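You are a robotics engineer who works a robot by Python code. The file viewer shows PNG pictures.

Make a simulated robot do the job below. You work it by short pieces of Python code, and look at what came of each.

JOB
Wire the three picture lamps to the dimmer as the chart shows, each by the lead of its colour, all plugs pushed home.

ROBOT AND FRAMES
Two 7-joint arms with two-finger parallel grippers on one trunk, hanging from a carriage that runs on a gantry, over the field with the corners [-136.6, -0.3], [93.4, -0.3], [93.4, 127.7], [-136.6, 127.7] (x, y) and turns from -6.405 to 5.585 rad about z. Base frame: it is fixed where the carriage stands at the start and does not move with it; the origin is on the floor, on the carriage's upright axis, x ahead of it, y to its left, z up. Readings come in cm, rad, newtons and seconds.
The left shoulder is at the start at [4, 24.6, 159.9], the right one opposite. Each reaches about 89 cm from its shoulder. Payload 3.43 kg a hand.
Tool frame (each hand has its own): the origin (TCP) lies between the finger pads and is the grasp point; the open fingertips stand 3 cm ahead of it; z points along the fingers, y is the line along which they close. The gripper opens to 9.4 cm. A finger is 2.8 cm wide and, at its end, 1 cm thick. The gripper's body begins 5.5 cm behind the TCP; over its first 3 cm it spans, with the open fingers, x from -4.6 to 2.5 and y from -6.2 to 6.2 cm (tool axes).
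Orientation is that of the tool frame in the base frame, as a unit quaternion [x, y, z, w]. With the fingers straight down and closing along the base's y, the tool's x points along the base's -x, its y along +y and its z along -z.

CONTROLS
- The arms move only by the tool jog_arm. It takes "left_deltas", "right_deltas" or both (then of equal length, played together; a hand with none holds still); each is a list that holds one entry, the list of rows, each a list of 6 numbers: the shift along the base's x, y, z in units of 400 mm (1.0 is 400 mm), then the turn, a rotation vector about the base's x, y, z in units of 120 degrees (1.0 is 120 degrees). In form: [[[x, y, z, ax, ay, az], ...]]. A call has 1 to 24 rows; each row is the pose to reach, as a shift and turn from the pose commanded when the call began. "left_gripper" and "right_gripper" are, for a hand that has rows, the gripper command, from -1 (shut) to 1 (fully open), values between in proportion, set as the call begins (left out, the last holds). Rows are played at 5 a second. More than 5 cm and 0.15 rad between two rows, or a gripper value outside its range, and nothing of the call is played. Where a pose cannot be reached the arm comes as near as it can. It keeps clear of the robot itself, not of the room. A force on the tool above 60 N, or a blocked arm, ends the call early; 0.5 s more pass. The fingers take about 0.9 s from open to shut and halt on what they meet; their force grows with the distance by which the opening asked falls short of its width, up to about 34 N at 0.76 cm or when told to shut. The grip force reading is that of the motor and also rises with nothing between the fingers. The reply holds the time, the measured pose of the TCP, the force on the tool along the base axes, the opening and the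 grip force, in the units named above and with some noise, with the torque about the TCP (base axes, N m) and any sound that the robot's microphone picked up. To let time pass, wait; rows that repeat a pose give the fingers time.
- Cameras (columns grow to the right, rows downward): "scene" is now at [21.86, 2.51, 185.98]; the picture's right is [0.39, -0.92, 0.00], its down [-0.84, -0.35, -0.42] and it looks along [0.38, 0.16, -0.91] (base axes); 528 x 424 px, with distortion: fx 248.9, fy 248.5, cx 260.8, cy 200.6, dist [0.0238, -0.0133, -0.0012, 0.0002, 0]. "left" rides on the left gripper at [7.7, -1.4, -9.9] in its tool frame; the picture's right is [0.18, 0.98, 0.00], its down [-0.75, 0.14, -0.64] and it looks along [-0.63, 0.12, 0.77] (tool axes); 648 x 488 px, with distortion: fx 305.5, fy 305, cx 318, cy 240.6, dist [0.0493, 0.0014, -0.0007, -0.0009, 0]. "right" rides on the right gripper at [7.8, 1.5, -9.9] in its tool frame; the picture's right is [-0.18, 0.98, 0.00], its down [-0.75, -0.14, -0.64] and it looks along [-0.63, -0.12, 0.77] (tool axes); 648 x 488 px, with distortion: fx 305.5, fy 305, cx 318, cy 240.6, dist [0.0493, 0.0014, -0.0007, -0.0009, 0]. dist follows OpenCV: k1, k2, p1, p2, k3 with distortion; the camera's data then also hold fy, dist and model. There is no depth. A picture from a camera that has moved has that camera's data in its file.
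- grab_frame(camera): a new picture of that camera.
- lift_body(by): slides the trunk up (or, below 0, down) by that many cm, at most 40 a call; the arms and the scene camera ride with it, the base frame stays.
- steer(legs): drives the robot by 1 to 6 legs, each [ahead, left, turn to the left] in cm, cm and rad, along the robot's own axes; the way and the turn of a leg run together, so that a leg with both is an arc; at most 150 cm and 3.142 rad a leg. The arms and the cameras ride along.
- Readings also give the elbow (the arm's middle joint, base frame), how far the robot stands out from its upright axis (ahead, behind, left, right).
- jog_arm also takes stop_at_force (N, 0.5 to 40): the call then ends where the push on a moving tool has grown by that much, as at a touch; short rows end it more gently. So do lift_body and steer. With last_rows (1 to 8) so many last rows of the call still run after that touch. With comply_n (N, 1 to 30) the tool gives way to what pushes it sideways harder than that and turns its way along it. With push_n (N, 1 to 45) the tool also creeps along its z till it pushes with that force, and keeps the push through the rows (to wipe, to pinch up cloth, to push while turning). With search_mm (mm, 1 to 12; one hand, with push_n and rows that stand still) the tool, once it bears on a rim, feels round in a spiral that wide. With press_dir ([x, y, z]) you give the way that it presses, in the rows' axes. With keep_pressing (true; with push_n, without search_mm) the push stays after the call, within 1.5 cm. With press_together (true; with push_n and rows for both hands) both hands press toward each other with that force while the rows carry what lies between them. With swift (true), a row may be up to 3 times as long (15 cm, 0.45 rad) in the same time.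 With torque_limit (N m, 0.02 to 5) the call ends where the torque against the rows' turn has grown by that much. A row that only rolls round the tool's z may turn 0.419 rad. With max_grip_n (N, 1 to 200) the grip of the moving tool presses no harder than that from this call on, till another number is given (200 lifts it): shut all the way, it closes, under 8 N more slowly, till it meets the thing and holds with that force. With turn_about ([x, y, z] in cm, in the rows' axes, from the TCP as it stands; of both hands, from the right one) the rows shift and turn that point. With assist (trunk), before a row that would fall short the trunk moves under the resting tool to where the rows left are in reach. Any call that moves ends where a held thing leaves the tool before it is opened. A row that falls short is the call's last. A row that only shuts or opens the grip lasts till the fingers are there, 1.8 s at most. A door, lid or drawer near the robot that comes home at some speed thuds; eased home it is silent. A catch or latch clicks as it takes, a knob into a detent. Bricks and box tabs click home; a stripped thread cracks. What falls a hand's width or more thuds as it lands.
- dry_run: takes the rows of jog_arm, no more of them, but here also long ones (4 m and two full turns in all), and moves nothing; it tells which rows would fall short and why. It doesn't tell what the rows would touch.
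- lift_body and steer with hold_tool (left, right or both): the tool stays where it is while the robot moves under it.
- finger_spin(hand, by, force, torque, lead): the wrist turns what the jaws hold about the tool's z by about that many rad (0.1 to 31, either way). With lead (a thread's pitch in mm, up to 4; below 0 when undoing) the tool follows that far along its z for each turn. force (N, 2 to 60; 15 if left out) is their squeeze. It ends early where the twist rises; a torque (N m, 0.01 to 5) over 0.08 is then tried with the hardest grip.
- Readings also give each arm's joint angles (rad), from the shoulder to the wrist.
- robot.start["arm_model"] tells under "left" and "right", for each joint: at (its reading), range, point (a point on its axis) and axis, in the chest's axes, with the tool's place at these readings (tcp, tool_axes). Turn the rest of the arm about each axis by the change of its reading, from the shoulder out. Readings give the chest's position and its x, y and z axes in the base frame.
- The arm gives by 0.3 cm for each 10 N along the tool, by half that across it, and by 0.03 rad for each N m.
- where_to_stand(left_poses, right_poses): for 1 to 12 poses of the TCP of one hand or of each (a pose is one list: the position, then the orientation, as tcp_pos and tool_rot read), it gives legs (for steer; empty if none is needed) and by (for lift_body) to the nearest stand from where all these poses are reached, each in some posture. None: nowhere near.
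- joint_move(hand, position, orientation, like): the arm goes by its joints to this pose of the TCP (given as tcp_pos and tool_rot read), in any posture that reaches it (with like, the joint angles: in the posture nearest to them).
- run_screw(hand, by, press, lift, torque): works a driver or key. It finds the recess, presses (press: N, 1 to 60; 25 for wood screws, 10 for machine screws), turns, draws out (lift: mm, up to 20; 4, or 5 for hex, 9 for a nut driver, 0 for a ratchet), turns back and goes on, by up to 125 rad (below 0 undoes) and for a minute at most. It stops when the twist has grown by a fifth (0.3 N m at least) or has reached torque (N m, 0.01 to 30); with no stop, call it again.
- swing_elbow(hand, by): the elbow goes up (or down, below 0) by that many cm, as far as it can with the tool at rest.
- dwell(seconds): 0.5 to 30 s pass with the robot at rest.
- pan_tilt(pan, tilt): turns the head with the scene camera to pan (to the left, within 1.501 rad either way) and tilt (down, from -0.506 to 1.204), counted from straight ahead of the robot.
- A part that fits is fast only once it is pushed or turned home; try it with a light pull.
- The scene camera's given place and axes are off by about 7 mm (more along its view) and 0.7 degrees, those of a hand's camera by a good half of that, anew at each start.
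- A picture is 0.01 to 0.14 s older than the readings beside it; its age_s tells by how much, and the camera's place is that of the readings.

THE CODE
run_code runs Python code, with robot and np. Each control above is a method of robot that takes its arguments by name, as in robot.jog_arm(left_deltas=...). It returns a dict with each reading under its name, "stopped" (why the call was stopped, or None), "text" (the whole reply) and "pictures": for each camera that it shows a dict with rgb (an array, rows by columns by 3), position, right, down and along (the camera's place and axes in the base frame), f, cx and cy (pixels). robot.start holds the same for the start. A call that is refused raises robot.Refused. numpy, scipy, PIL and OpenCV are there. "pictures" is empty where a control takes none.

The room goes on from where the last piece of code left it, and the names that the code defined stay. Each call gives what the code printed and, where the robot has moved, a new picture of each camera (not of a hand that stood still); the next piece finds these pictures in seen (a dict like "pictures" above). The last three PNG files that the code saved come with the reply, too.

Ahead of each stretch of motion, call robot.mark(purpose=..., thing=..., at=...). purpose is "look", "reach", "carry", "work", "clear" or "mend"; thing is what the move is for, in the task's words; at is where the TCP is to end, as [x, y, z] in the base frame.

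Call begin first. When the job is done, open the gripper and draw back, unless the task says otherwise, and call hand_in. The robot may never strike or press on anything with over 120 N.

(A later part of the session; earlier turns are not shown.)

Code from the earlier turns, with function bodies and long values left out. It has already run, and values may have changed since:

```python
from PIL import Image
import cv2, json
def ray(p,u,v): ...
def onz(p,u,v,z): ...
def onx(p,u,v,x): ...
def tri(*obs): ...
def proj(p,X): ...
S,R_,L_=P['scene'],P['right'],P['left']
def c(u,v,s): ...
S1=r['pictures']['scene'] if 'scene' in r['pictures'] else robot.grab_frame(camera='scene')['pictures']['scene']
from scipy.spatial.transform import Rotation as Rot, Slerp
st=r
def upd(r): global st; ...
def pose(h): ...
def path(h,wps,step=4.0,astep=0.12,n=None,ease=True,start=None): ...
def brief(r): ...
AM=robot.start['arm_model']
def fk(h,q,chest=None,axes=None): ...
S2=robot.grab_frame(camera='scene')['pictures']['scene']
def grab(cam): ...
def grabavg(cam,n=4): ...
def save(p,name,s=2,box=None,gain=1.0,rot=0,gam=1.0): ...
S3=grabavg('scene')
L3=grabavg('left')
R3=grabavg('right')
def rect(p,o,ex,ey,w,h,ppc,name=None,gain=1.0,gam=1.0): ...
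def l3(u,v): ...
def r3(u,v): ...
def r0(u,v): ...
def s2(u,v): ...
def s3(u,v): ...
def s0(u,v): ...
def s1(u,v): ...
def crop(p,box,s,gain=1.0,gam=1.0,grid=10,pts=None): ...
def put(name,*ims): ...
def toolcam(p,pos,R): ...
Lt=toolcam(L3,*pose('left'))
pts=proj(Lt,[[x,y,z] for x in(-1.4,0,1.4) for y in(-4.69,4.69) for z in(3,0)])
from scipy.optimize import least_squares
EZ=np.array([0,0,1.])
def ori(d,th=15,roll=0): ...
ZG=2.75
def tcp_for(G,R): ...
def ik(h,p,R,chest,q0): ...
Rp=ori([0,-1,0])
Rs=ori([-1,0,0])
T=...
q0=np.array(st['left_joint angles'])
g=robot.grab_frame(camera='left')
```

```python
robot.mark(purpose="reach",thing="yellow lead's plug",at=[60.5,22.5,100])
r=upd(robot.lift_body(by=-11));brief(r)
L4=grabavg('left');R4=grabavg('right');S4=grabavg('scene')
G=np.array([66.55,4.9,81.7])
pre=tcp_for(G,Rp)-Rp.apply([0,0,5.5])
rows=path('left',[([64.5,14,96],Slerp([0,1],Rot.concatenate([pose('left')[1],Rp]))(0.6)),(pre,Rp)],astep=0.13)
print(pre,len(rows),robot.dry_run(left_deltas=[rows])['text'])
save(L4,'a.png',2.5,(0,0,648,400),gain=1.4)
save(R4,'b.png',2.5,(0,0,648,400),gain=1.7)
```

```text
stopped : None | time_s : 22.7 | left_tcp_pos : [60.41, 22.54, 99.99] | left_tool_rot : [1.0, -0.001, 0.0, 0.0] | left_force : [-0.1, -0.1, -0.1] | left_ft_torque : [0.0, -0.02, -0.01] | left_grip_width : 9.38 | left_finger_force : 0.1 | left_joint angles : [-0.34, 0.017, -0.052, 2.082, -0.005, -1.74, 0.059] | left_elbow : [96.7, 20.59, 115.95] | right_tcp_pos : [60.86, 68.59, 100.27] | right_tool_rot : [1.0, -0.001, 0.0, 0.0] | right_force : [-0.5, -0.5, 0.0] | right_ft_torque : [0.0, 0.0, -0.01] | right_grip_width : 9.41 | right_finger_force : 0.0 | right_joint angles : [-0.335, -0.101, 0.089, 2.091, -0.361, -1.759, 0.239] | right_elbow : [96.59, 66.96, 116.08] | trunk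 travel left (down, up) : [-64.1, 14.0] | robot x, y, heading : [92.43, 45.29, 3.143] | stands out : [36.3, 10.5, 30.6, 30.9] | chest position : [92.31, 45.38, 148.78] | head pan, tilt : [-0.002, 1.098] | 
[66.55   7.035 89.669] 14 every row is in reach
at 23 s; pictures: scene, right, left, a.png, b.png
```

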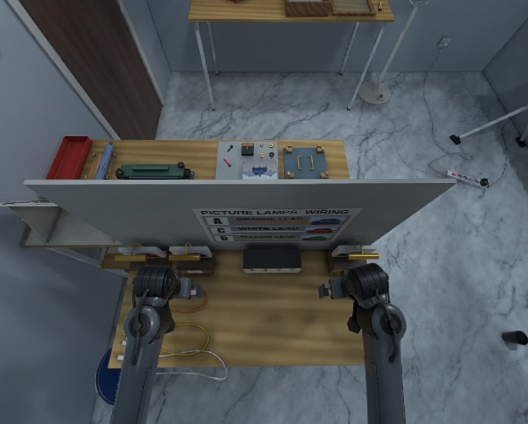

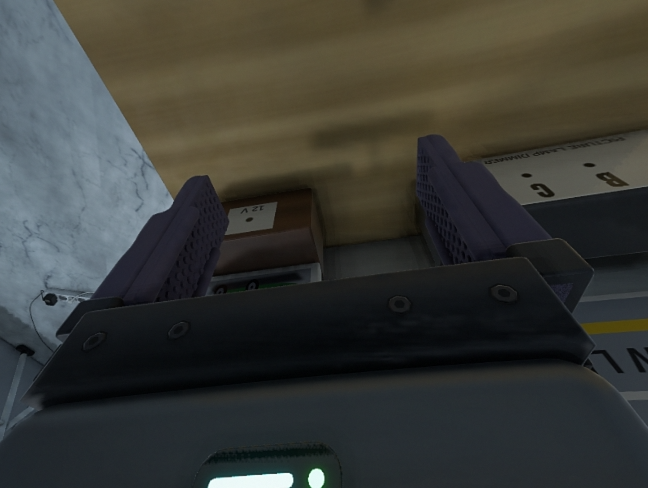

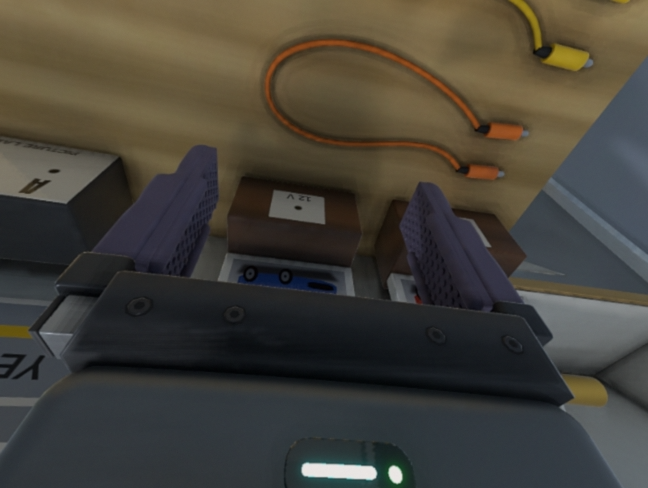

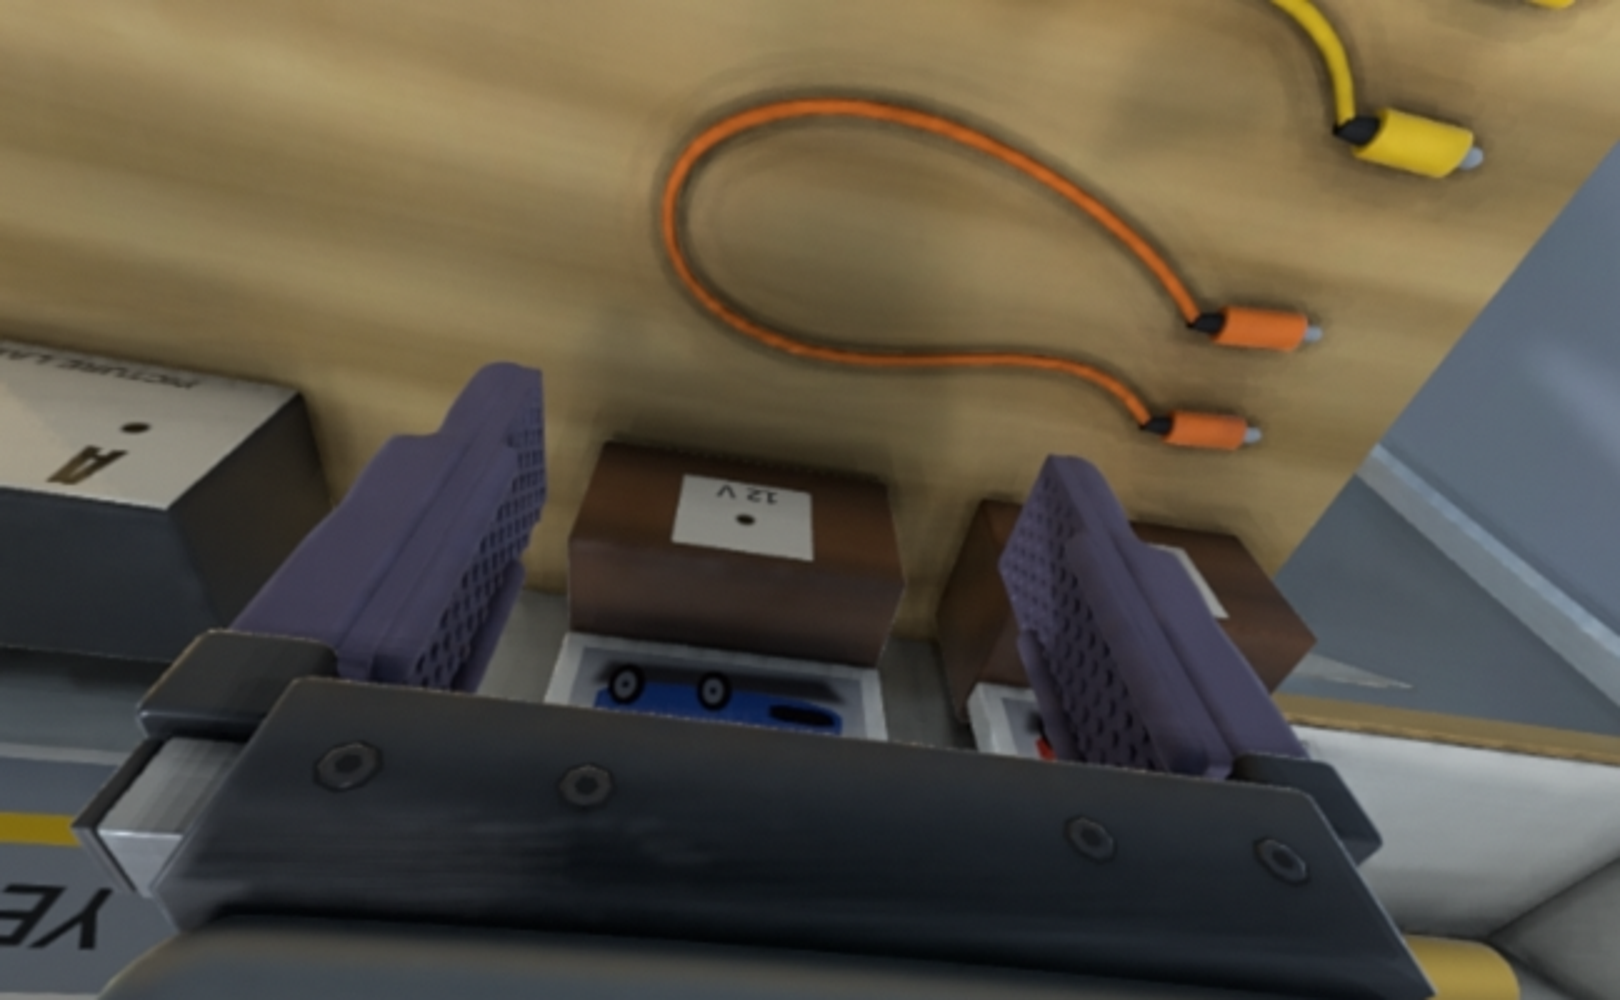

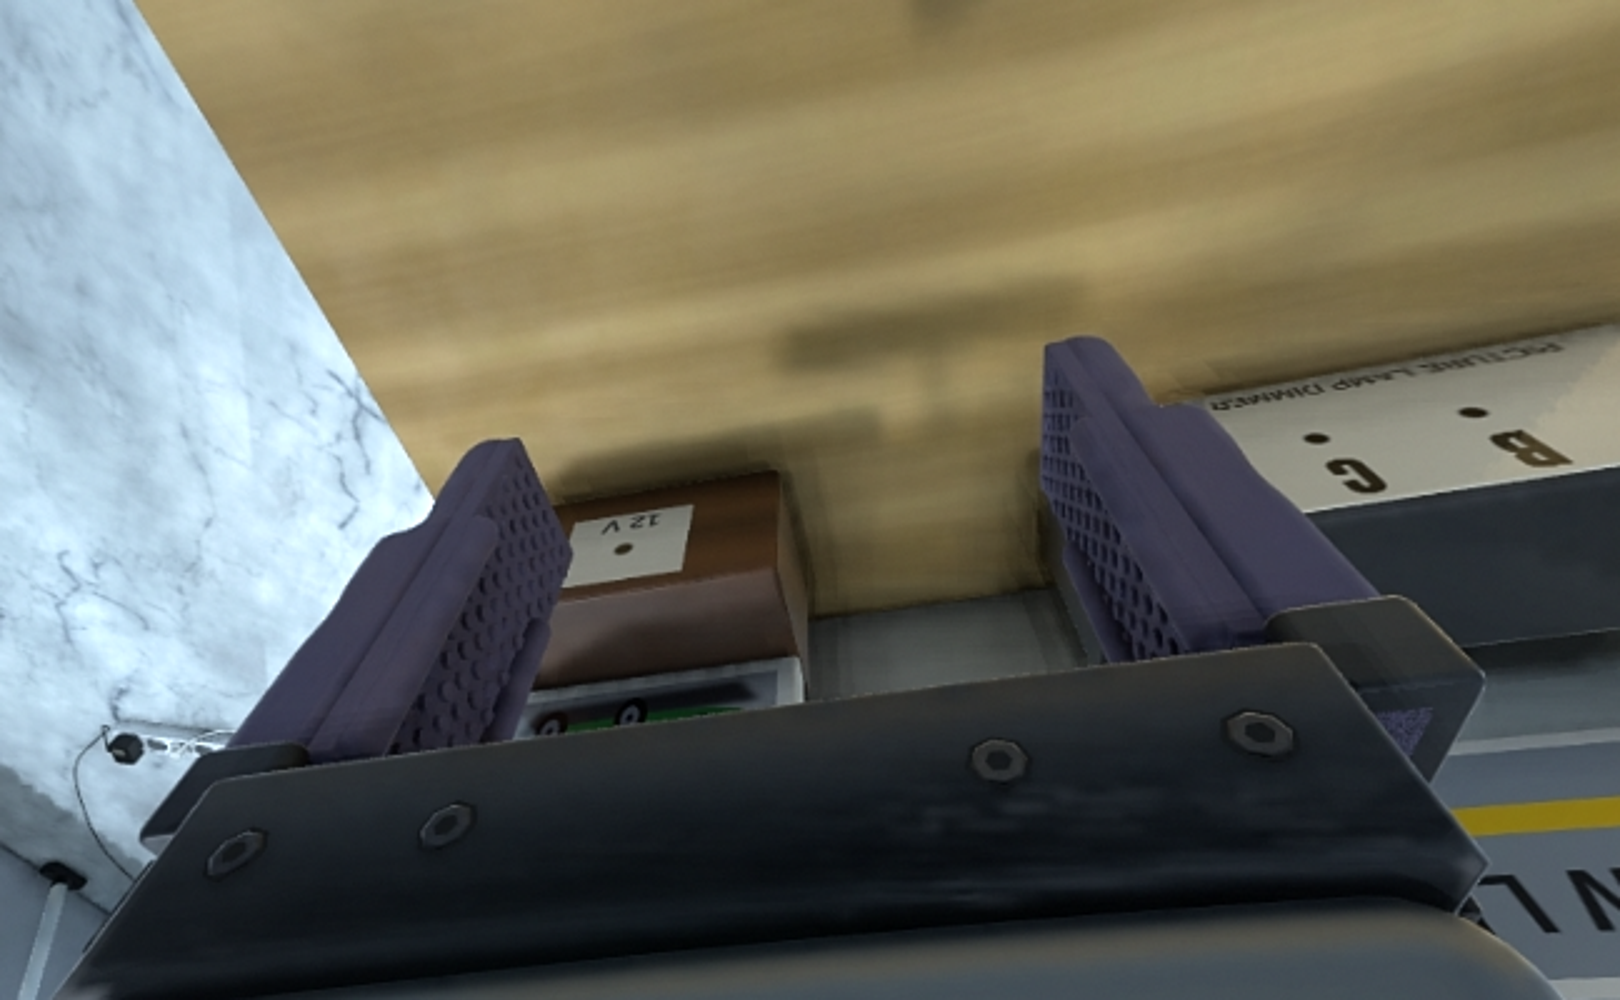

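```python
def gw(w): return float(2*w/9.4-1)
robot.mark(purpose="reach",thing="yellow lead's first plug",at=[float(x) for x in tcp_for(G,Rp)])
r=upd(robot.jog_arm(left_deltas=[rows],left_gripper=gw(3.0)));brief(r)
L5=grabavg('left');S5=grabavg('scene');R5=grabavg('right')
save(L5,'a.png',2.5,(0,0,648,400),gain=1.3)
rect(S5,[43.5,20,125],[0,1,0],[0,0,-1],55,35,20,'b.png',gain=1.5)
```

```text
stopped : None | time_s : 26.0 | left_tcp_pos : [66.65, 7.03, 89.59] | left_tool_rot : [0.7, 0.702, -0.093, 0.093] | left_force : [-0.5, -0.7, -0.3] | left_ft_torque : [-0.02, -0.03, 0.0] | left_grip_width : 3.01 | left_finger_force : 0.1 | left_joint angles : [-0.457, 0.136, 0.017, 1.827, 0.604, -1.337, 1.026] | left_elbow : [100.18, 16.14, 117.39] | right_tcp_pos : [60.88, 68.57, 100.24] | right_tool_rot : [1.0, -0.001, 0.0, 0.0] | right_force : [-0.5, 0.5, 0.2] | right_ft_torque : [-0.01, -0.03, 0.03] | right_grip_width : 9.41 | right_finger_force : 0.1 | right_joint angles : [-0.335, -0.101, 0.089, 2.091, -0.361, -1.758, 0.239] | right_elbow : [96.59, 66.96, 116.08] | left joints allow a turn about the tool's z of : [6.283, -1.396] | trunk travel left (down, up) : [-64.1, 14.0] | robot x, y, heading : [92.43, 45.29, 3.143] | stands out : [36.2, 14.2, 41.4, 30.9] | chest position : [92.31, 45.37, 148.78] | head pan, tilt : [-0.002, 1.1] |
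at 26 s; pictures: scene, left, a.png, b.png
```

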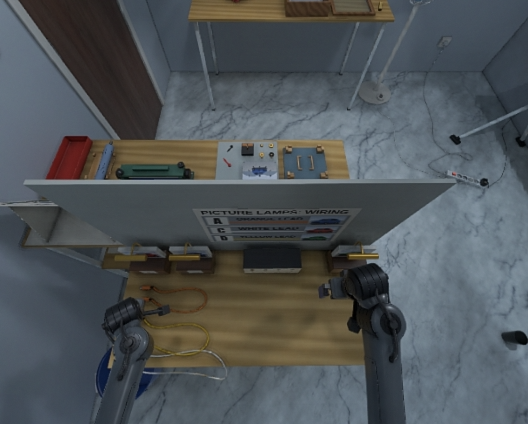

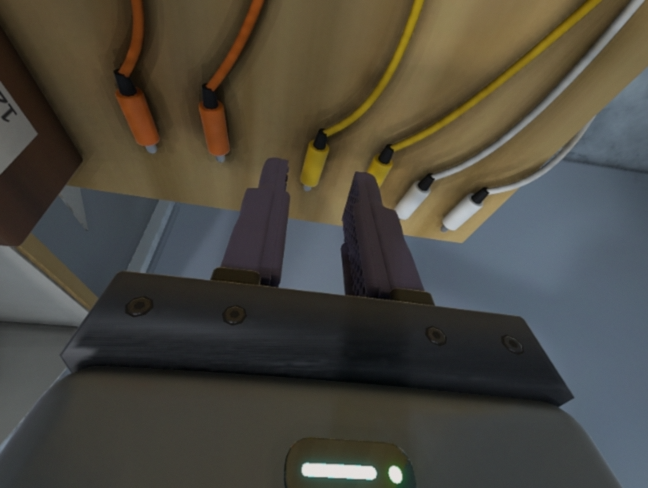

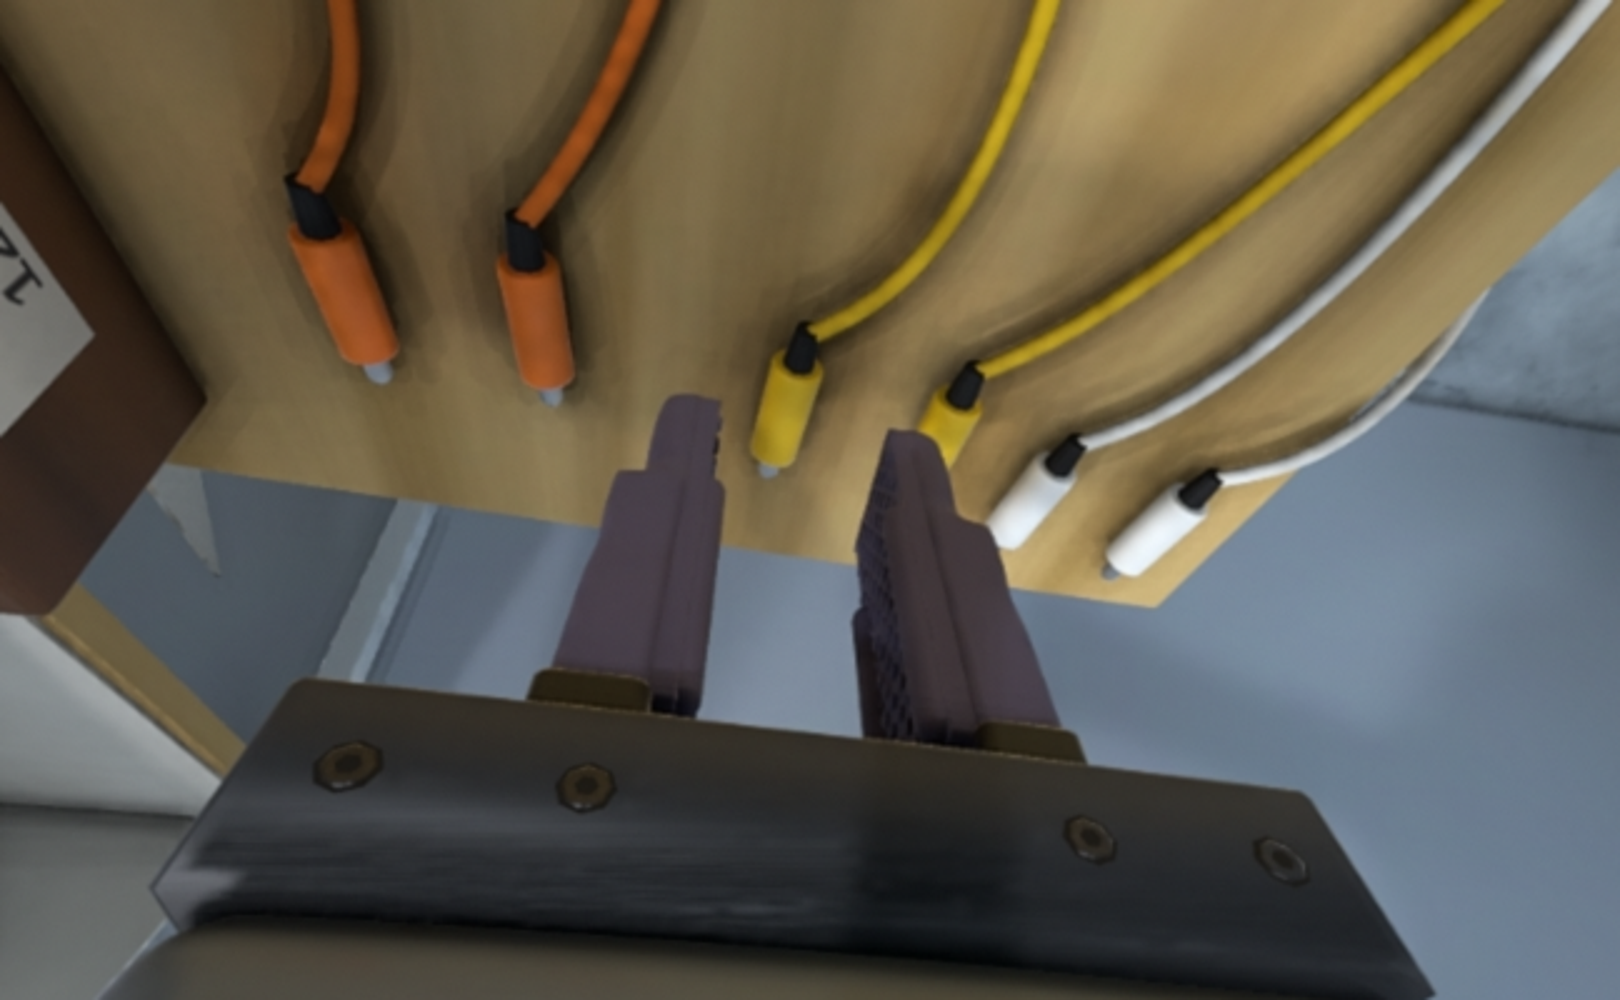

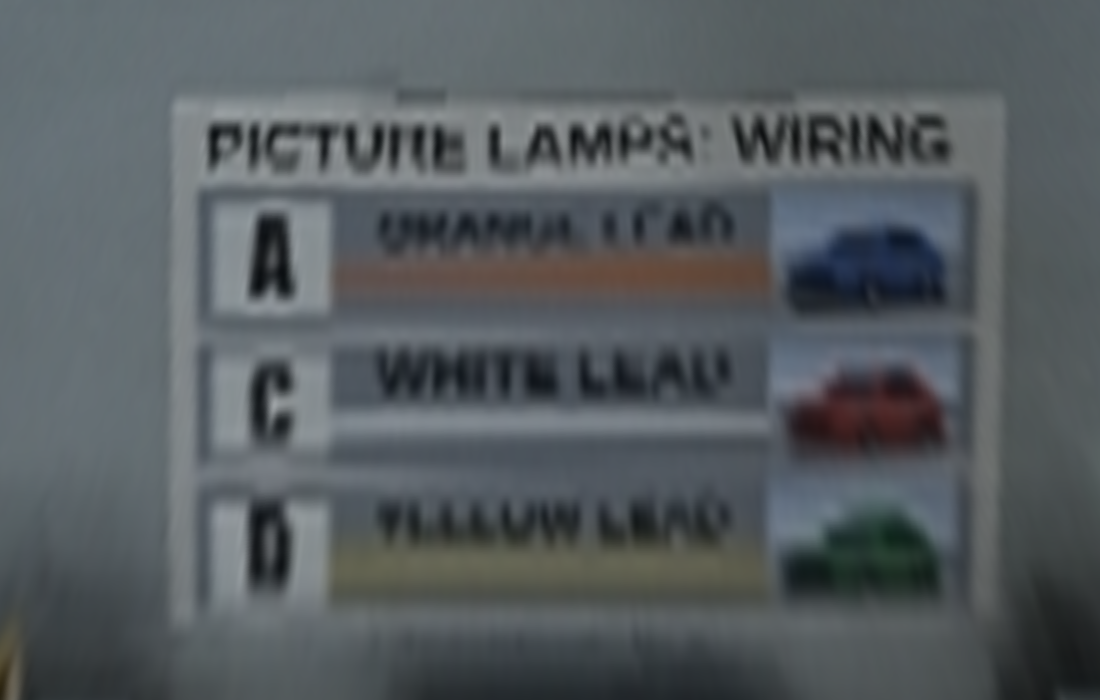

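```python
put('a.png',crop(L5,(100,60,260,180),8,gain=1.5),crop(L5,(260,115,400,235),6,gain=1.5))
put('b.png',crop(L4,(450,30,610,190),8,gain=1.3))
put('c.png',crop(L3,(415,15,545,150),8,gain=1.3))
def dot(p,u,v,rad=6):
    g=np.asarray(p['rgb'],float).mean(2)
    for it in range(3):
        x0,y0=int(round(u)),int(round(v));w=g[y0-rad:y0+rad+1,x0-rad:x0+rad+1]
        yy,xx=np.mgrid[y0-rad:y0+rad+1,x0-rad:x0+rad+1]
        bg=np.percentile(w,75);m=np.clip((bg-w)/(bg-w.min()),0,1)
        from scipy import ndimage as ndi
        lab,n=ndi.label(m>0.3);k=lab[rad,rad]
        if k==0: k=lab.flat[np.argmax(m-0.05*np.hypot(xx-u,yy-v))]
        m=np.clip(m/0.75,0,1)*ndi.binary_dilation(lab==k)*(m>0.12)
        u,v=(m*xx).sum()/m.sum(),(m*yy).sum()/m.sum()
    return float(u),float(v)
D={}
for nm,vn,p,uv in [('A','L3',L3,(303,312)),('B','L3',L3,(182,290)),('C','L3',L3,(56,266)),('blue','L3',L3,(757,393)),('red','L3',L3,(1072,444)),
  ('A','R3',R3,(1425,278)),('B','R3',R3,(1305,302)),('C','R3',R3,(1192,324)),('green','R3',R3,(663,419)),
  ('A','L4',L4,(135,428)),('blue','L4',L4,(745,519)),('B','R4',R4,(1473,412)),('C','R4',R4,(1317,438)),('green','R4',R4,(623,549))]:
    D[nm,vn]=dot(p,*c(*uv,2.5),rad=7 if vn[1]=='4' else 5);print(nm,vn,np.array(D[nm,vn]),np.array(c(*uv,2.5)))
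```

```text
A L3 [120.769 124.478] [120.9 124.5]
B L3 [ 72.892 115.523] [ 72.5 115.7]
C L3 [ 21.762 105.869] [ 22.1 106.1]
blue L3 [302.554 156.581] [302.5 156.9]
red L3 [428.388 176.983] [428.5 177.3]
A R3 [569.726 110.925] [569.7 110.9]
B R3 [521.758 120.326] [521.7 120.5]
C R3 [476.464 129.015] [476.5 129.3]
green R3 [265.147 167.223] [264.9 167.3]
A L4 [ 53.726 170.695] [ 53.7 170.9]
blue L4 [297.74  207.407] [297.7 207.3]
B R4 [588.764 164.572] [588.9 164.5]
C R4 [526.148 174.979] [526.5 174.9]
green R4 [248.94  219.121] [248.9 219.3]
at 26 s; pictures: b.png, c.png
```

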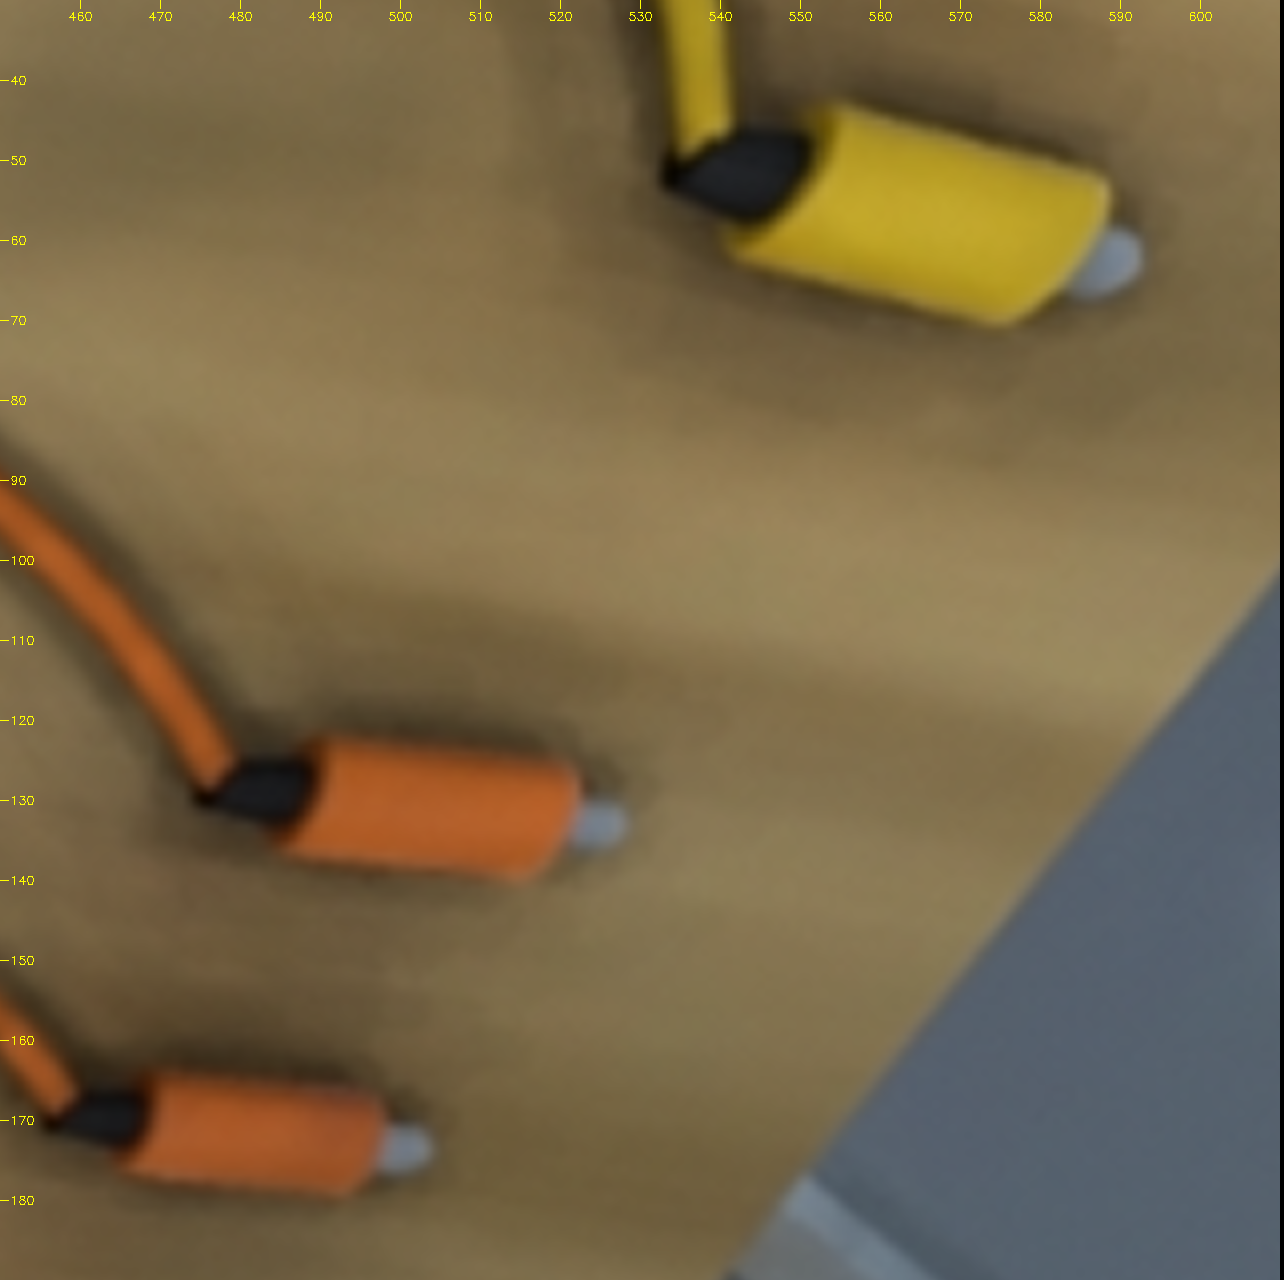

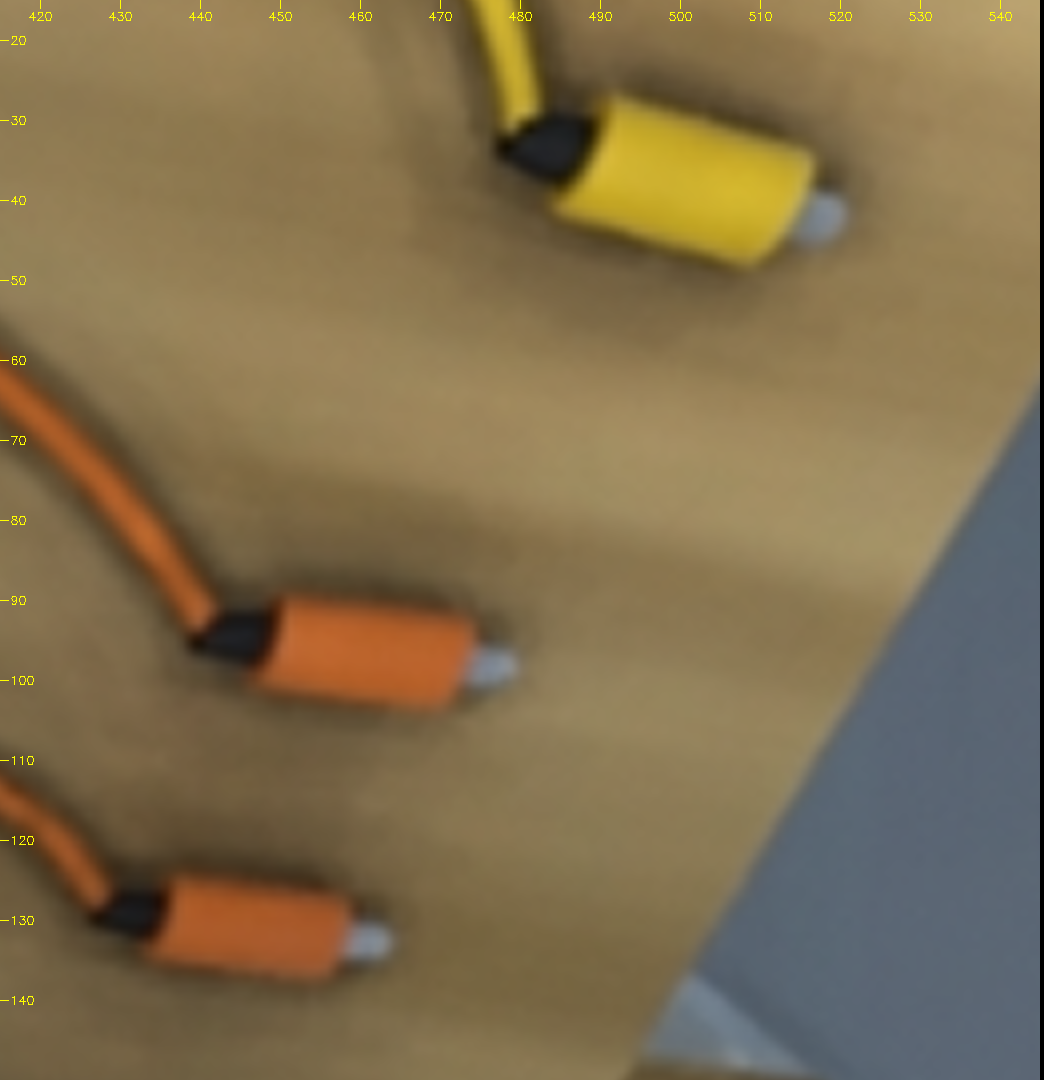

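```python
from scipy import ndimage as ndi
V={'L3':L3,'L4':L4,'L5':L5,'R3':R3,'R4':R4,'R0':R_}
def colmap(p,col):
    a=np.asarray(p['rgb'],np.float32)
    if col=='w': return a[...,2]-0.6*a[...,0]
    return a[...,0]-1.8*a[...,2]
def outline(p,col,u,v,rad=45,op=None,frac=0.45,n=70):
    m=colmap(p,col);s=4
    x0,y0=int(max(u-rad,0)),int(max(v-rad,0));w=m[y0:int(v+rad),x0:int(u+rad)]
    W=cv2.resize(w,None,fx=s,fy=s,interpolation=cv2.INTER_CUBIC)
    cu,cv_=int((u-x0+.5)*s),int((v-y0+.5)*s)
    val=np.median(W[cv_-6:cv_+7,cu-6:cu+7]);bg=np.median(W)
    B=(W>bg+frac*(val-bg)).astype(np.uint8)
    B=cv2.morphologyEx(B,cv2.MORPH_OPEN,np.ones((5,5),np.uint8))
    lab,_=ndi.label(B);B=(lab==lab[cv_,cu]).astype(np.uint8)
    cs,_=cv2.findContours(B,cv2.RETR_EXTERNAL,cv2.CHAIN_APPROX_NONE);C=max(cs,key=len)[:,0].astype(float)
    hull=cv2.convexHull(C.astype(np.float32))
    keep=np.array([cv2.pointPolygonTest(hull,(float(a),float(b)),True)<2.5 for a,b in C]);C=C[keep]
    C=C[np.linspace(0,len(C)-1,n).astype(int)]
    return (C+.5)/s-.5+[x0,y0]
ang=np.linspace(0,2*np.pi,28,endpoint=False)
def cylpts(cen,d,rb,Lb):
    d=np.array(d)/np.linalg.norm(d);e1=np.cross(d,[0.01,0.02,1]);e1/=np.linalg.norm(e1);e2=np.cross(d,e1)
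    ring=rb*(np.cos(ang)[:,None]*e1+np.sin(ang)[:,None]*e2)
    return np.vstack([cen+d*Lb/2+ring,cen-d*Lb/2+ring])
from scipy.spatial import ConvexHull
def sild(uv,pts):
    E=ConvexHull(uv).equations
    return (pts@E[:,:2].T+E[:,2]).max(1)
def fixcam(p,e,ev=None):
    M=np.stack([p['right'],p['down'],p['along']],1).astype(float)
    U,_,Vt=np.linalg.svd(M);M=U@Vt
    q=dict(p);q['position']=np.array(p['position'],float)+M@e[:3];M=M@Rot.from_rotvec(e[3:6]).as_matrix()
    if ev is not None: q['position']=q['position']+ev[:3];M=Rot.from_rotvec(ev[3:6]).as_matrix()@M
    q['right'],q['down'],q['along']=M.T
    return q
SIL={}
for nm,vn,uv in [('o1','L3',(446,131)),('o2','L3',(461,97)),('y1','L3',(502,38)),('o1','L4',(482,172)),('o2','L4',(505,131)),('y1','L4',(566,57)),
                 ('o1','L5',(139,120)),('o2','L5',(215,130)),('y1','L5',(314,165)),('o1','R0',(430,55)),('o2','R0',(430,90))]:
    SIL[nm,vn]=outline(V[vn],'o',*uv)
put('a.png',crop(L5,(100,60,360,200),6,gain=1.5,pts=np.vstack([SIL[k] for k in SIL if k[1]=='L5'])))
put('b.png',crop(L5,(255,145,395,275),8,gain=1.8))
OBS=[(nm,vn,uv,0.25) for (nm,vn),uv in D.items()]
def add(nm,vn,u,v,s=2.5,sig=0.6): OBS.append((nm,vn,c(u,v,s),sig))
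for nm,vn,u,v in [('dTFL','L3',339,363),('dTFL','R3',1576,294),('dTFL','L4',167,509),('dBFL','L3',410,295),('dBFL','R3',1436,238),('dBFL','L4',300,393),
 ('bl1','L3',709,363),('bl2','L3',809,379),('bl3','L3',810,420),('bl4','L3',702,404),('bl1','L4',683,475),('bl2','L4',811,494),('bl3','L4',813,560),('bl4','L4',672,542),
 ('rTL','L3',1197,487),('rTL','L4',1316,641),('rTL','L5',48,614),('rBL','L3',1153,423),('rBL','L4',1240,536),('rBL','L5',208,398),('rl2','L3',1104,429),('rl2','L4',1184,550),('rl2','L5',94,336),
 ('gl1','R3',717,390),('gl1','R4',693,504),('gl2','R3',710,431),('gl2','R4',683,572),('tc','L5',1157,606)]: add(nm,vn,u,v,sig=0.6 if nm[0]!='r' else 1.0)
add('tc','R0',753,432,2);add('rTL','R0',805,43,2,1.0)
```

```text
at 26 s; pictures: a.png, b.png
```

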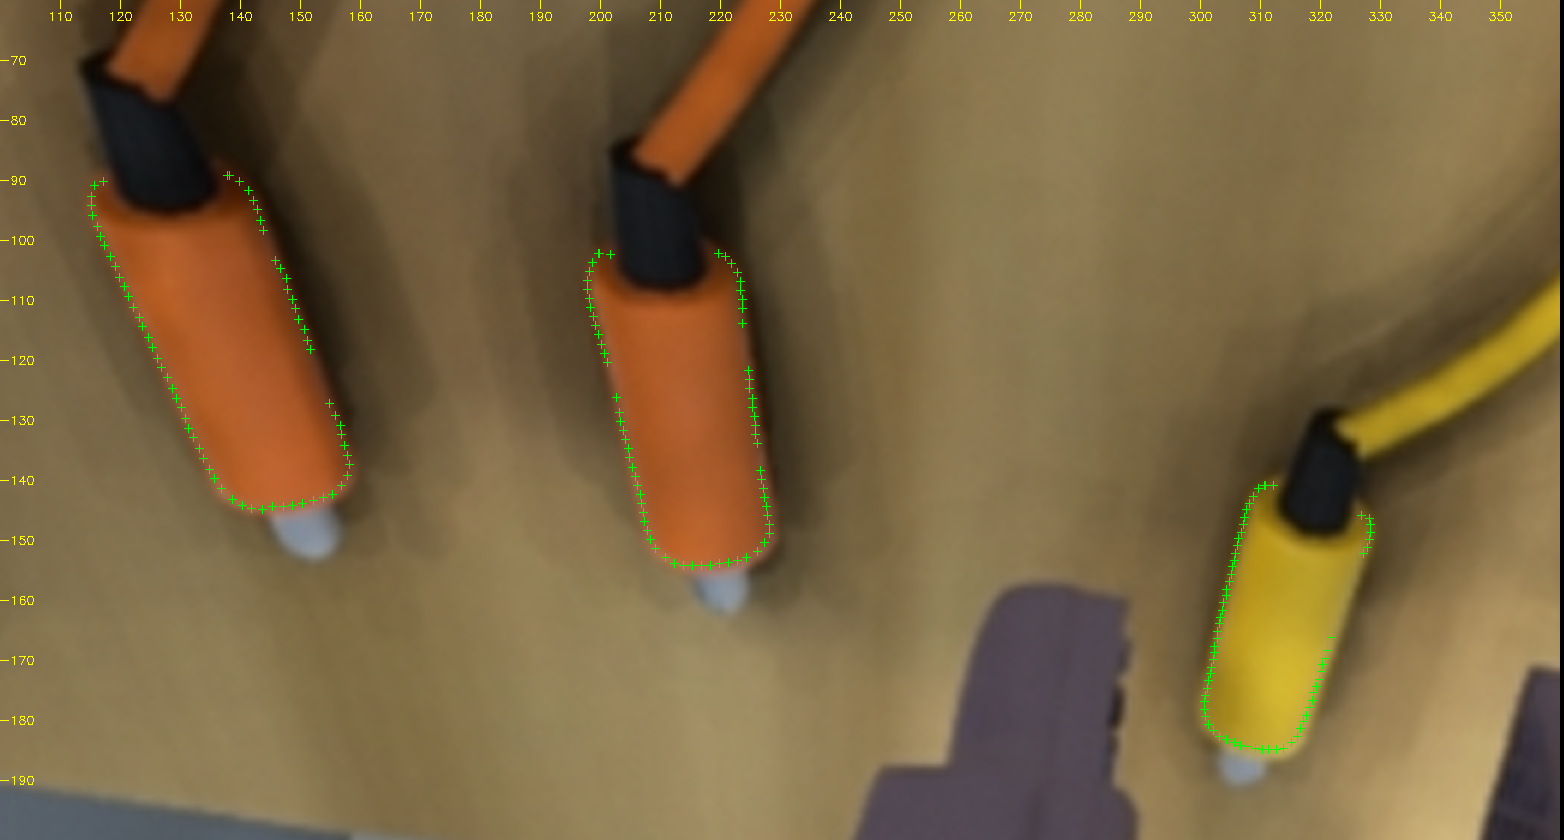

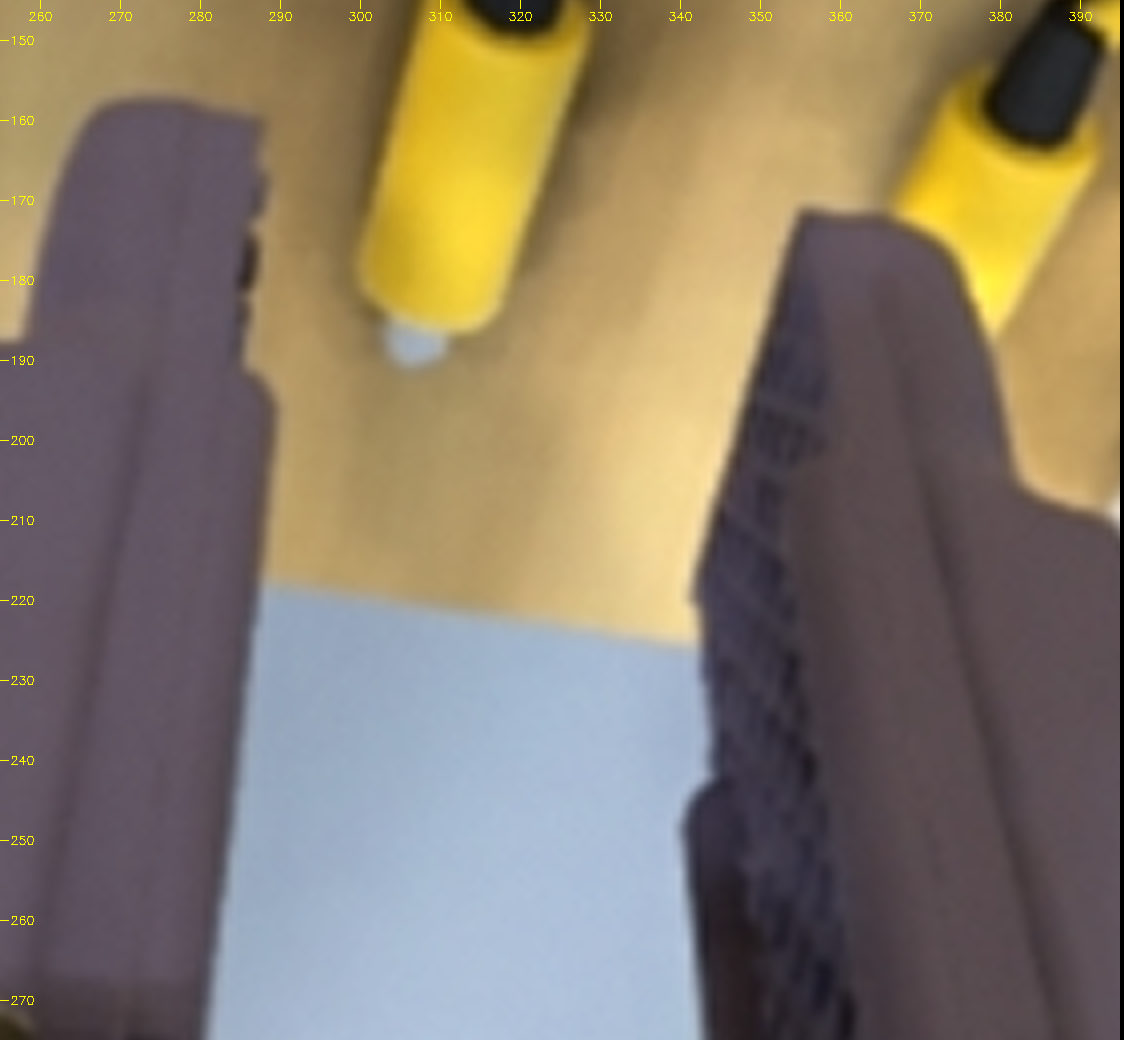

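```python
def tc_of(rep,h): return toolcam(rep['pictures'][h],np.array(rep[h+'_tcp_pos']),Rot.from_quat(rep[h+'_tool_rot']))
for q in (tc_of(robot.start,'left'),tc_of(r,'left'),toolcam(L5,*pose('left')),tc_of(robot.start,'right'),toolcam(R5,*pose('right'))): print(q['position'],q['right'],q['down'],q['along'])
def mk(p,pos,sg):
    q=dict(p);q['position']=np.array(pos,float)
    q['right']=np.array([0.184*sg,0.983,0]);q['down']=np.array([-0.754,0.141*sg,-0.642]);q['along']=np.array([-0.631,0.118*sg,0.767]);return q
LT=mk(L5,[7.72,-1.445,-9.87],1);RT=mk(R5,[7.78,1.455,-9.9],-1)
FING=[('L',(1,1,9.38),(418.8,181)),('L',(-1,1,9.38),(399,225)),('L',(1,-1,9.38),(216.2,147)),('L',(-1,-1,9.38),(218.3,199.5)),
      ('L',(1,-1,3.01),(288,160)),('L',(1,1,3.01),(355,171)),('L',(-1,1,3.01),(341.3,220)),
      ('R',(1,-1,9.41),c(517,437,2.5)),('R',(-1,-1,9.41),c(573,545,2.5)),('R',(1,1,9.41),c(1045,345,2.5)),('R',(-1,1,9.41),c(1041,485,2.5))]
PL0={'o1':[56.6,5.4,0],'o2':[60.7,5.6,0],'y1':[66.5,4.4,0]}
def BA(verbose=True,init=None):
    names=sorted({o[0] for o in OBS});vs=list(V);pl=sorted({k[0] for k in SIL})
    idx={};x0=[]
    def reg(k,v): idx[k]=slice(len(x0),len(x0)+len(v));x0.extend(init[k] if init and k in init else v)
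    reg('eL',[0]*6);reg('eR',[0]*6);reg('misc',[1.35,0,3.0,0.68,3.0,81.7,0.6])
    for v in vs: reg('v'+v,[0]*6)
    for n in pl: reg('p'+n,PL0[n])
    for n in names:
        ob=[(V[o[1]],*o[2]) for o in OBS if o[0]==n]
        reg('x'+n,list(tri(*ob)[0]) if len(ob)>1 else list(onx(*ob[0],52.2)))
    def res(x,det=False):
        g=lambda k:x[idx[k]];w,dy,zt,rb,Lb,zp,bias=g('misc');out=[];info=[]
        C={v:fixcam(V[v],g('e'+v[0]),g('v'+v)) for v in vs};TC={'L':fixcam(LT,g('eL')),'R':fixcam(RT,g('eR'))}
        for k in('eL','eR'): out+= [g(k)[:3]/0.3,g(k)[3:]/0.006]
        for v in vs: s=3 if v=='R0' else 1;out+=[g('v'+v)[:3]/(0.04*s),g('v'+v)[3:]/(0.001*s)]
        out.append([(w-1.37)/0.05,dy/0.05,(zt-3)/0.05,(bias-0.6)/0.2])
        for cam,(sx,sy,op),uv in FING:
            e=proj(TC[cam],[sx*w,sy*(op/2+dy),zt])[0]-uv;out.append(e/0.6);info.append(('f',cam,sx,sy,op,e))
        for n,v,uv,sg in OBS:
            e=proj(C[v],g('x'+n))[0]-uv;out.append(e/sg);info.append((n,v,e))
        for n in names:
            if sum(o[0]==n for o in OBS)==1: out.append([(g('x'+n)[0]-g('xblue')[0])/0.1])
        for (n,v),pts in SIL.items():
            a=g('p'+n);e=sild(proj(C[v],cylpts(np.array([a[0],a[1],zp]),[np.sin(a[2]),-np.cos(a[2]),0],rb,Lb)),pts)+bias
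            out.append(e/1.5);info.append((n,v,np.array([e.mean(),e.std()])))
        return info if det else np.concatenate(out)
    s=least_squares(res,np.array(x0,float),loss='soft_l1',f_scale=1.5,x_scale='jac',max_nfev=40)
    sol={k:s.x[i] for k,i in idx.items()}
    sd=np.sqrt(np.diag(np.linalg.inv(s.jac.T@s.jac)))
    if verbose:
        for k in sol: print(k,sol[k],'+-',sd[idx[k]] if k[0]!='v' else '')
        for i in res(s.x,True):
            if np.abs(i[-1]).max()>0.7: print(i)
    return sol
sol=BA()
```

```text
Traceback (most recent call last):
  File "code18", line 3, in <module>
    for q in (tc_of(robot.start,'left'),tc_of(r,'left'),toolcam(L5,*pose('left')),tc_of(robot.start,'right'),toolcam(R5,*pose('right'))): print(q['position'],q['right'],q['down'],q['along'])
                                        ~~~~~^^^^^^^^^^
  File "code18", line 2, in tc_of
    def tc_of(rep,h): return toolcam(rep['pictures'][h],np.array(rep[h+'_tcp_pos']),Rot.from_quat(rep[h+'_tool_rot']))
                                     ~~~~~~~~~~~~~~~^^^
KeyError: 'left'
at 26 s; pictures: none, as the robot has not moved
```

```python
def tc_of(rep,h): return toolcam(rep['pictures'][h],np.array(rep[h+'_tcp_pos']),Rot.from_quat(rep[h+'_tool_rot']))
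for q in (tc_of(robot.start,'left'),toolcam(L5,*pose('left')),tc_of(robot.start,'right'),toolcam(R5,*pose('right'))): print(q['position'],q['right'],q['down'],q['along'])
def mk(p,pos,sg):
    q=dict(p);q['position']=np.array(pos,float)
    q['right']=np.array([0.184*sg,0.983,0]);q['down']=np.array([-0.754,0.141*sg,-0.642]);q['along']=np.array([-0.631,0.118*sg,0.767]);return q
LT=mk(L5,[7.73,-1.445,-9.87],1);RT=mk(R5,[7.78,1.455,-9.9],-1)
FING=[('L',(1,1,9.38),(418.8,181)),('L',(-1,1,9.38),(399,225)),('L',(1,-1,9.38),(216.2,147)),('L',(-1,-1,9.38),(218.3,199.5)),
      ('L',(1,-1,3.01),(288,160)),('L',(1,1,3.01),(355,171)),('L',(-1,1,3.01),(341.3,220)),
      ('R',(1,-1,9.41),c(517,437,2.5)),('R',(-1,-1,9.41),c(573,545,2.5)),('R',(1,1,9.41),c(1045,345,2.5)),('R',(-1,1,9.41),c(1041,485,2.5))]
PL0={'o1':[56.6,5.4,0],'o2':[60.7,5.6,0],'y1':[66.5,4.4,0]}
def BA(verbose=True,init=None):
    names=sorted({o[0] for o in OBS});vs=list(V);pl=sorted({k[0] for k in SIL})
    idx={};x0=[]
    def reg(k,v): idx[k]=slice(len(x0),len(x0)+len(v));x0.extend(init[k] if init and k in init else v)
    reg('eL',[0]*6);reg('eR',[0]*6);reg('misc',[1.35,0,3.0,0.68,3.0,81.7,0.6])
    for v in vs: reg('v'+v,[0]*6)
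    for n in pl: reg('p'+n,PL0[n])
    for n in names:
        ob=[(V[o[1]],*o[2]) for o in OBS if o[0]==n]
        reg('x'+n,list(tri(*ob)[0]) if len(ob)>1 else list(onx(*ob[0],52.2)))
    def res(x,det=False):
        g=lambda k:x[idx[k]];w,dy,zt,rb,Lb,zp,bias=g('misc');out=[];info=[]
        C={v:fixcam(V[v],g('e'+v[0]),g('v'+v)) for v in vs};TC={'L':fixcam(LT,g('eL')),'R':fixcam(RT,g('eR'))}
        for k in('eL','eR'): out+= [g(k)[:3]/0.3,g(k)[3:]/0.006]
        for v in vs: s=3 if v=='R0' else 1;out+=[g('v'+v)[:3]/(0.04*s),g('v'+v)[3:]/(0.001*s)]
        out.append([(w-1.37)/0.05,dy/0.05,(zt-3)/0.05,(bias-0.6)/0.2])
        for cam,(sx,sy,op),uv in FING:
            e=proj(TC[cam],[sx*w,sy*(op/2+dy),zt])[0]-uv;out.append(e/0.6);info.append(('f',cam,sx,sy,op,e))
        for n,v,uv,sg in OBS:
            e=proj(C[v],g('x'+n))[0]-uv;out.append(e/sg);info.append((n,v,e))
        for n in names:
            if sum(o[0]==n for o in OBS)==1: out.append([(g('x'+n)[0]-g('xblue')[0])/0.1])
        for (n,v),pts in SIL.items():
            a=g('p'+n);e=sild(proj(C[v],cylpts(np.array([a[0],a[1],zp]),[np.sin(a[2]),-np.cos(a[2]),0],rb,Lb)),pts)+bias
            out.append(e/1.5);info.append((n,v,np.array([e.mean(),e.std()])))
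        return info if det else np.concatenate(out)
    s=least_squares(res,np.array(x0,float),loss='soft_l1',f_scale=1.5,x_scale='jac',max_nfev=40)
    sol={k:s.x[i] for k,i in idx.items()}
    sd=np.sqrt(np.diag(np.linalg.inv(s.jac.T@s.jac)))
    if verbose:
        for k in sol: print(k,sol[k],'+-',sd[idx[k]] if k[0]!='v' else '')
        for i in res(s.x,True):
            if np.abs(i[-1]).max()>0.7: print(i)
    return sol
sol=BA()
```

```text
[ 7.81  -1.48  -9.814] [0.186 0.983 0.001] [-0.752  0.143 -0.643] [-0.632  0.118  0.766]
[  7.835  -1.534 -10.05 ] [0.182 0.983 0.002] [-0.754  0.141 -0.642] [-0.631  0.116  0.767]
[ 7.823  1.364 -9.926] [-0.181  0.983  0.001] [-0.755 -0.139 -0.64 ] [-0.63  -0.117  0.768]
[ 7.843  1.474 -9.87 ] [-0.184  0.983  0.   ] [-0.753 -0.141 -0.643] [-0.632 -0.119  0.766]
eL [ 0.007  0.131 -0.081 -0.005  0.002  0.01 ] +- [0.047 0.051 0.081 0.003 0.003 0.002]
eR [ 0.224  0.433  0.467 -0.002 -0.001 -0.003] +- [0.062 0.063 0.081 0.004 0.004 0.002]
misc [ 1.365  0.045  3.009  0.596  2.592 82.596 -0.022] +- [0.015 0.02  0.049 0.013 0.03  0.115 0.171]
vL3 [-0.001  0.048  0.002  0.001  0.     0.   ] +- 
vL4 [ 0.007 -0.036 -0.002 -0.001 -0.    -0.   ] +- 
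vL5 [ 0.017 -0.018 -0.012 -0.    -0.     0.   ] +- 
vR3 [ 0.038  0.045 -0.009  0.001 -0.001 -0.   ] +- 
vR4 [-0.092 -0.04   0.029 -0.001  0.001  0.   ] +- 
vR0 [-0.046  0.087 -0.046  0.002  0.001  0.001] +- 
po1 [56.719  5.451  0.049] +- [0.052 0.085 0.011]
po2 [60.687  5.652  0.053] +- [0.044 0.083 0.011]
py1 [66.488  4.382 -0.058] +- [0.044 0.087 0.01 ]
xA [52.072 42.839 86.294] +- [0.092 0.08  0.158]
xB [52.092 47.425 86.306] +- [0.094 0.081 0.156]
xC [52.094 52.011 86.314] +- [0.099 0.079 0.157]
xbl1 [52.015 25.285 83.832] +- [0.324 0.081 0.601]
xbl2 [52.157 20.208 84.034] +- [0.317 0.106 0.59 ]
xbl3 [52.006 20.21  88.19 ] +- [0.268 0.093 0.425]
xbl4 [51.905 25.232 88.152] +- [0.27  0.071 0.427]
xblue [52.09  22.755 86.37 ] +- [0.136 0.06  0.244]
xdBFL [51.882 39.958 81.955] +- [0.108 0.087 0.194]
xdTFL [51.929 39.903 90.067] +- [0.093 0.081 0.15 ]
xgl1 [52.006 74.185 83.797] +- [0.341 0.179 0.624]
xgl2 [52.021 74.1   88.322] +- [0.285 0.15  0.444]
xgreen [52.201 76.59  86.522] +- [0.188 0.131 0.306]
xrBL [51.839  0.735 81.888] +- [0.246 0.324 0.355]
xrTL [51.916  0.92  88.749] +- [0.084 0.115 0.116]
xred [52.09   6.786 86.372] +- [0.169 0.203 0.374]
xrl2 [52.009  4.202 83.9  ] +- [0.211 0.226 0.263]
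xtc [80.572 -2.266 81.804] +- [0.148 0.149 0.167]
('f', 'L', -1, 1, 9.38, array([0.203, 0.757]))
('f', 'L', -1, 1, 3.01, array([-0.057, -2.467]))
('f', 'R', -1, -1, 9.41, array([-0.003,  3.63 ]))
('f', 'R', -1, 1, 9.41, array([-0.198, -1.02 ]))
('rTL', 'L3', array([0.791, 0.353]))
('rBL', 'L3', array([-0.812,  0.406]))
('rBL', 'L4', array([-1.118,  0.172]))
('rBL', 'L5', array([0.539, 0.771]))
at 26 s; pictures: none, as the robot has not moved
```

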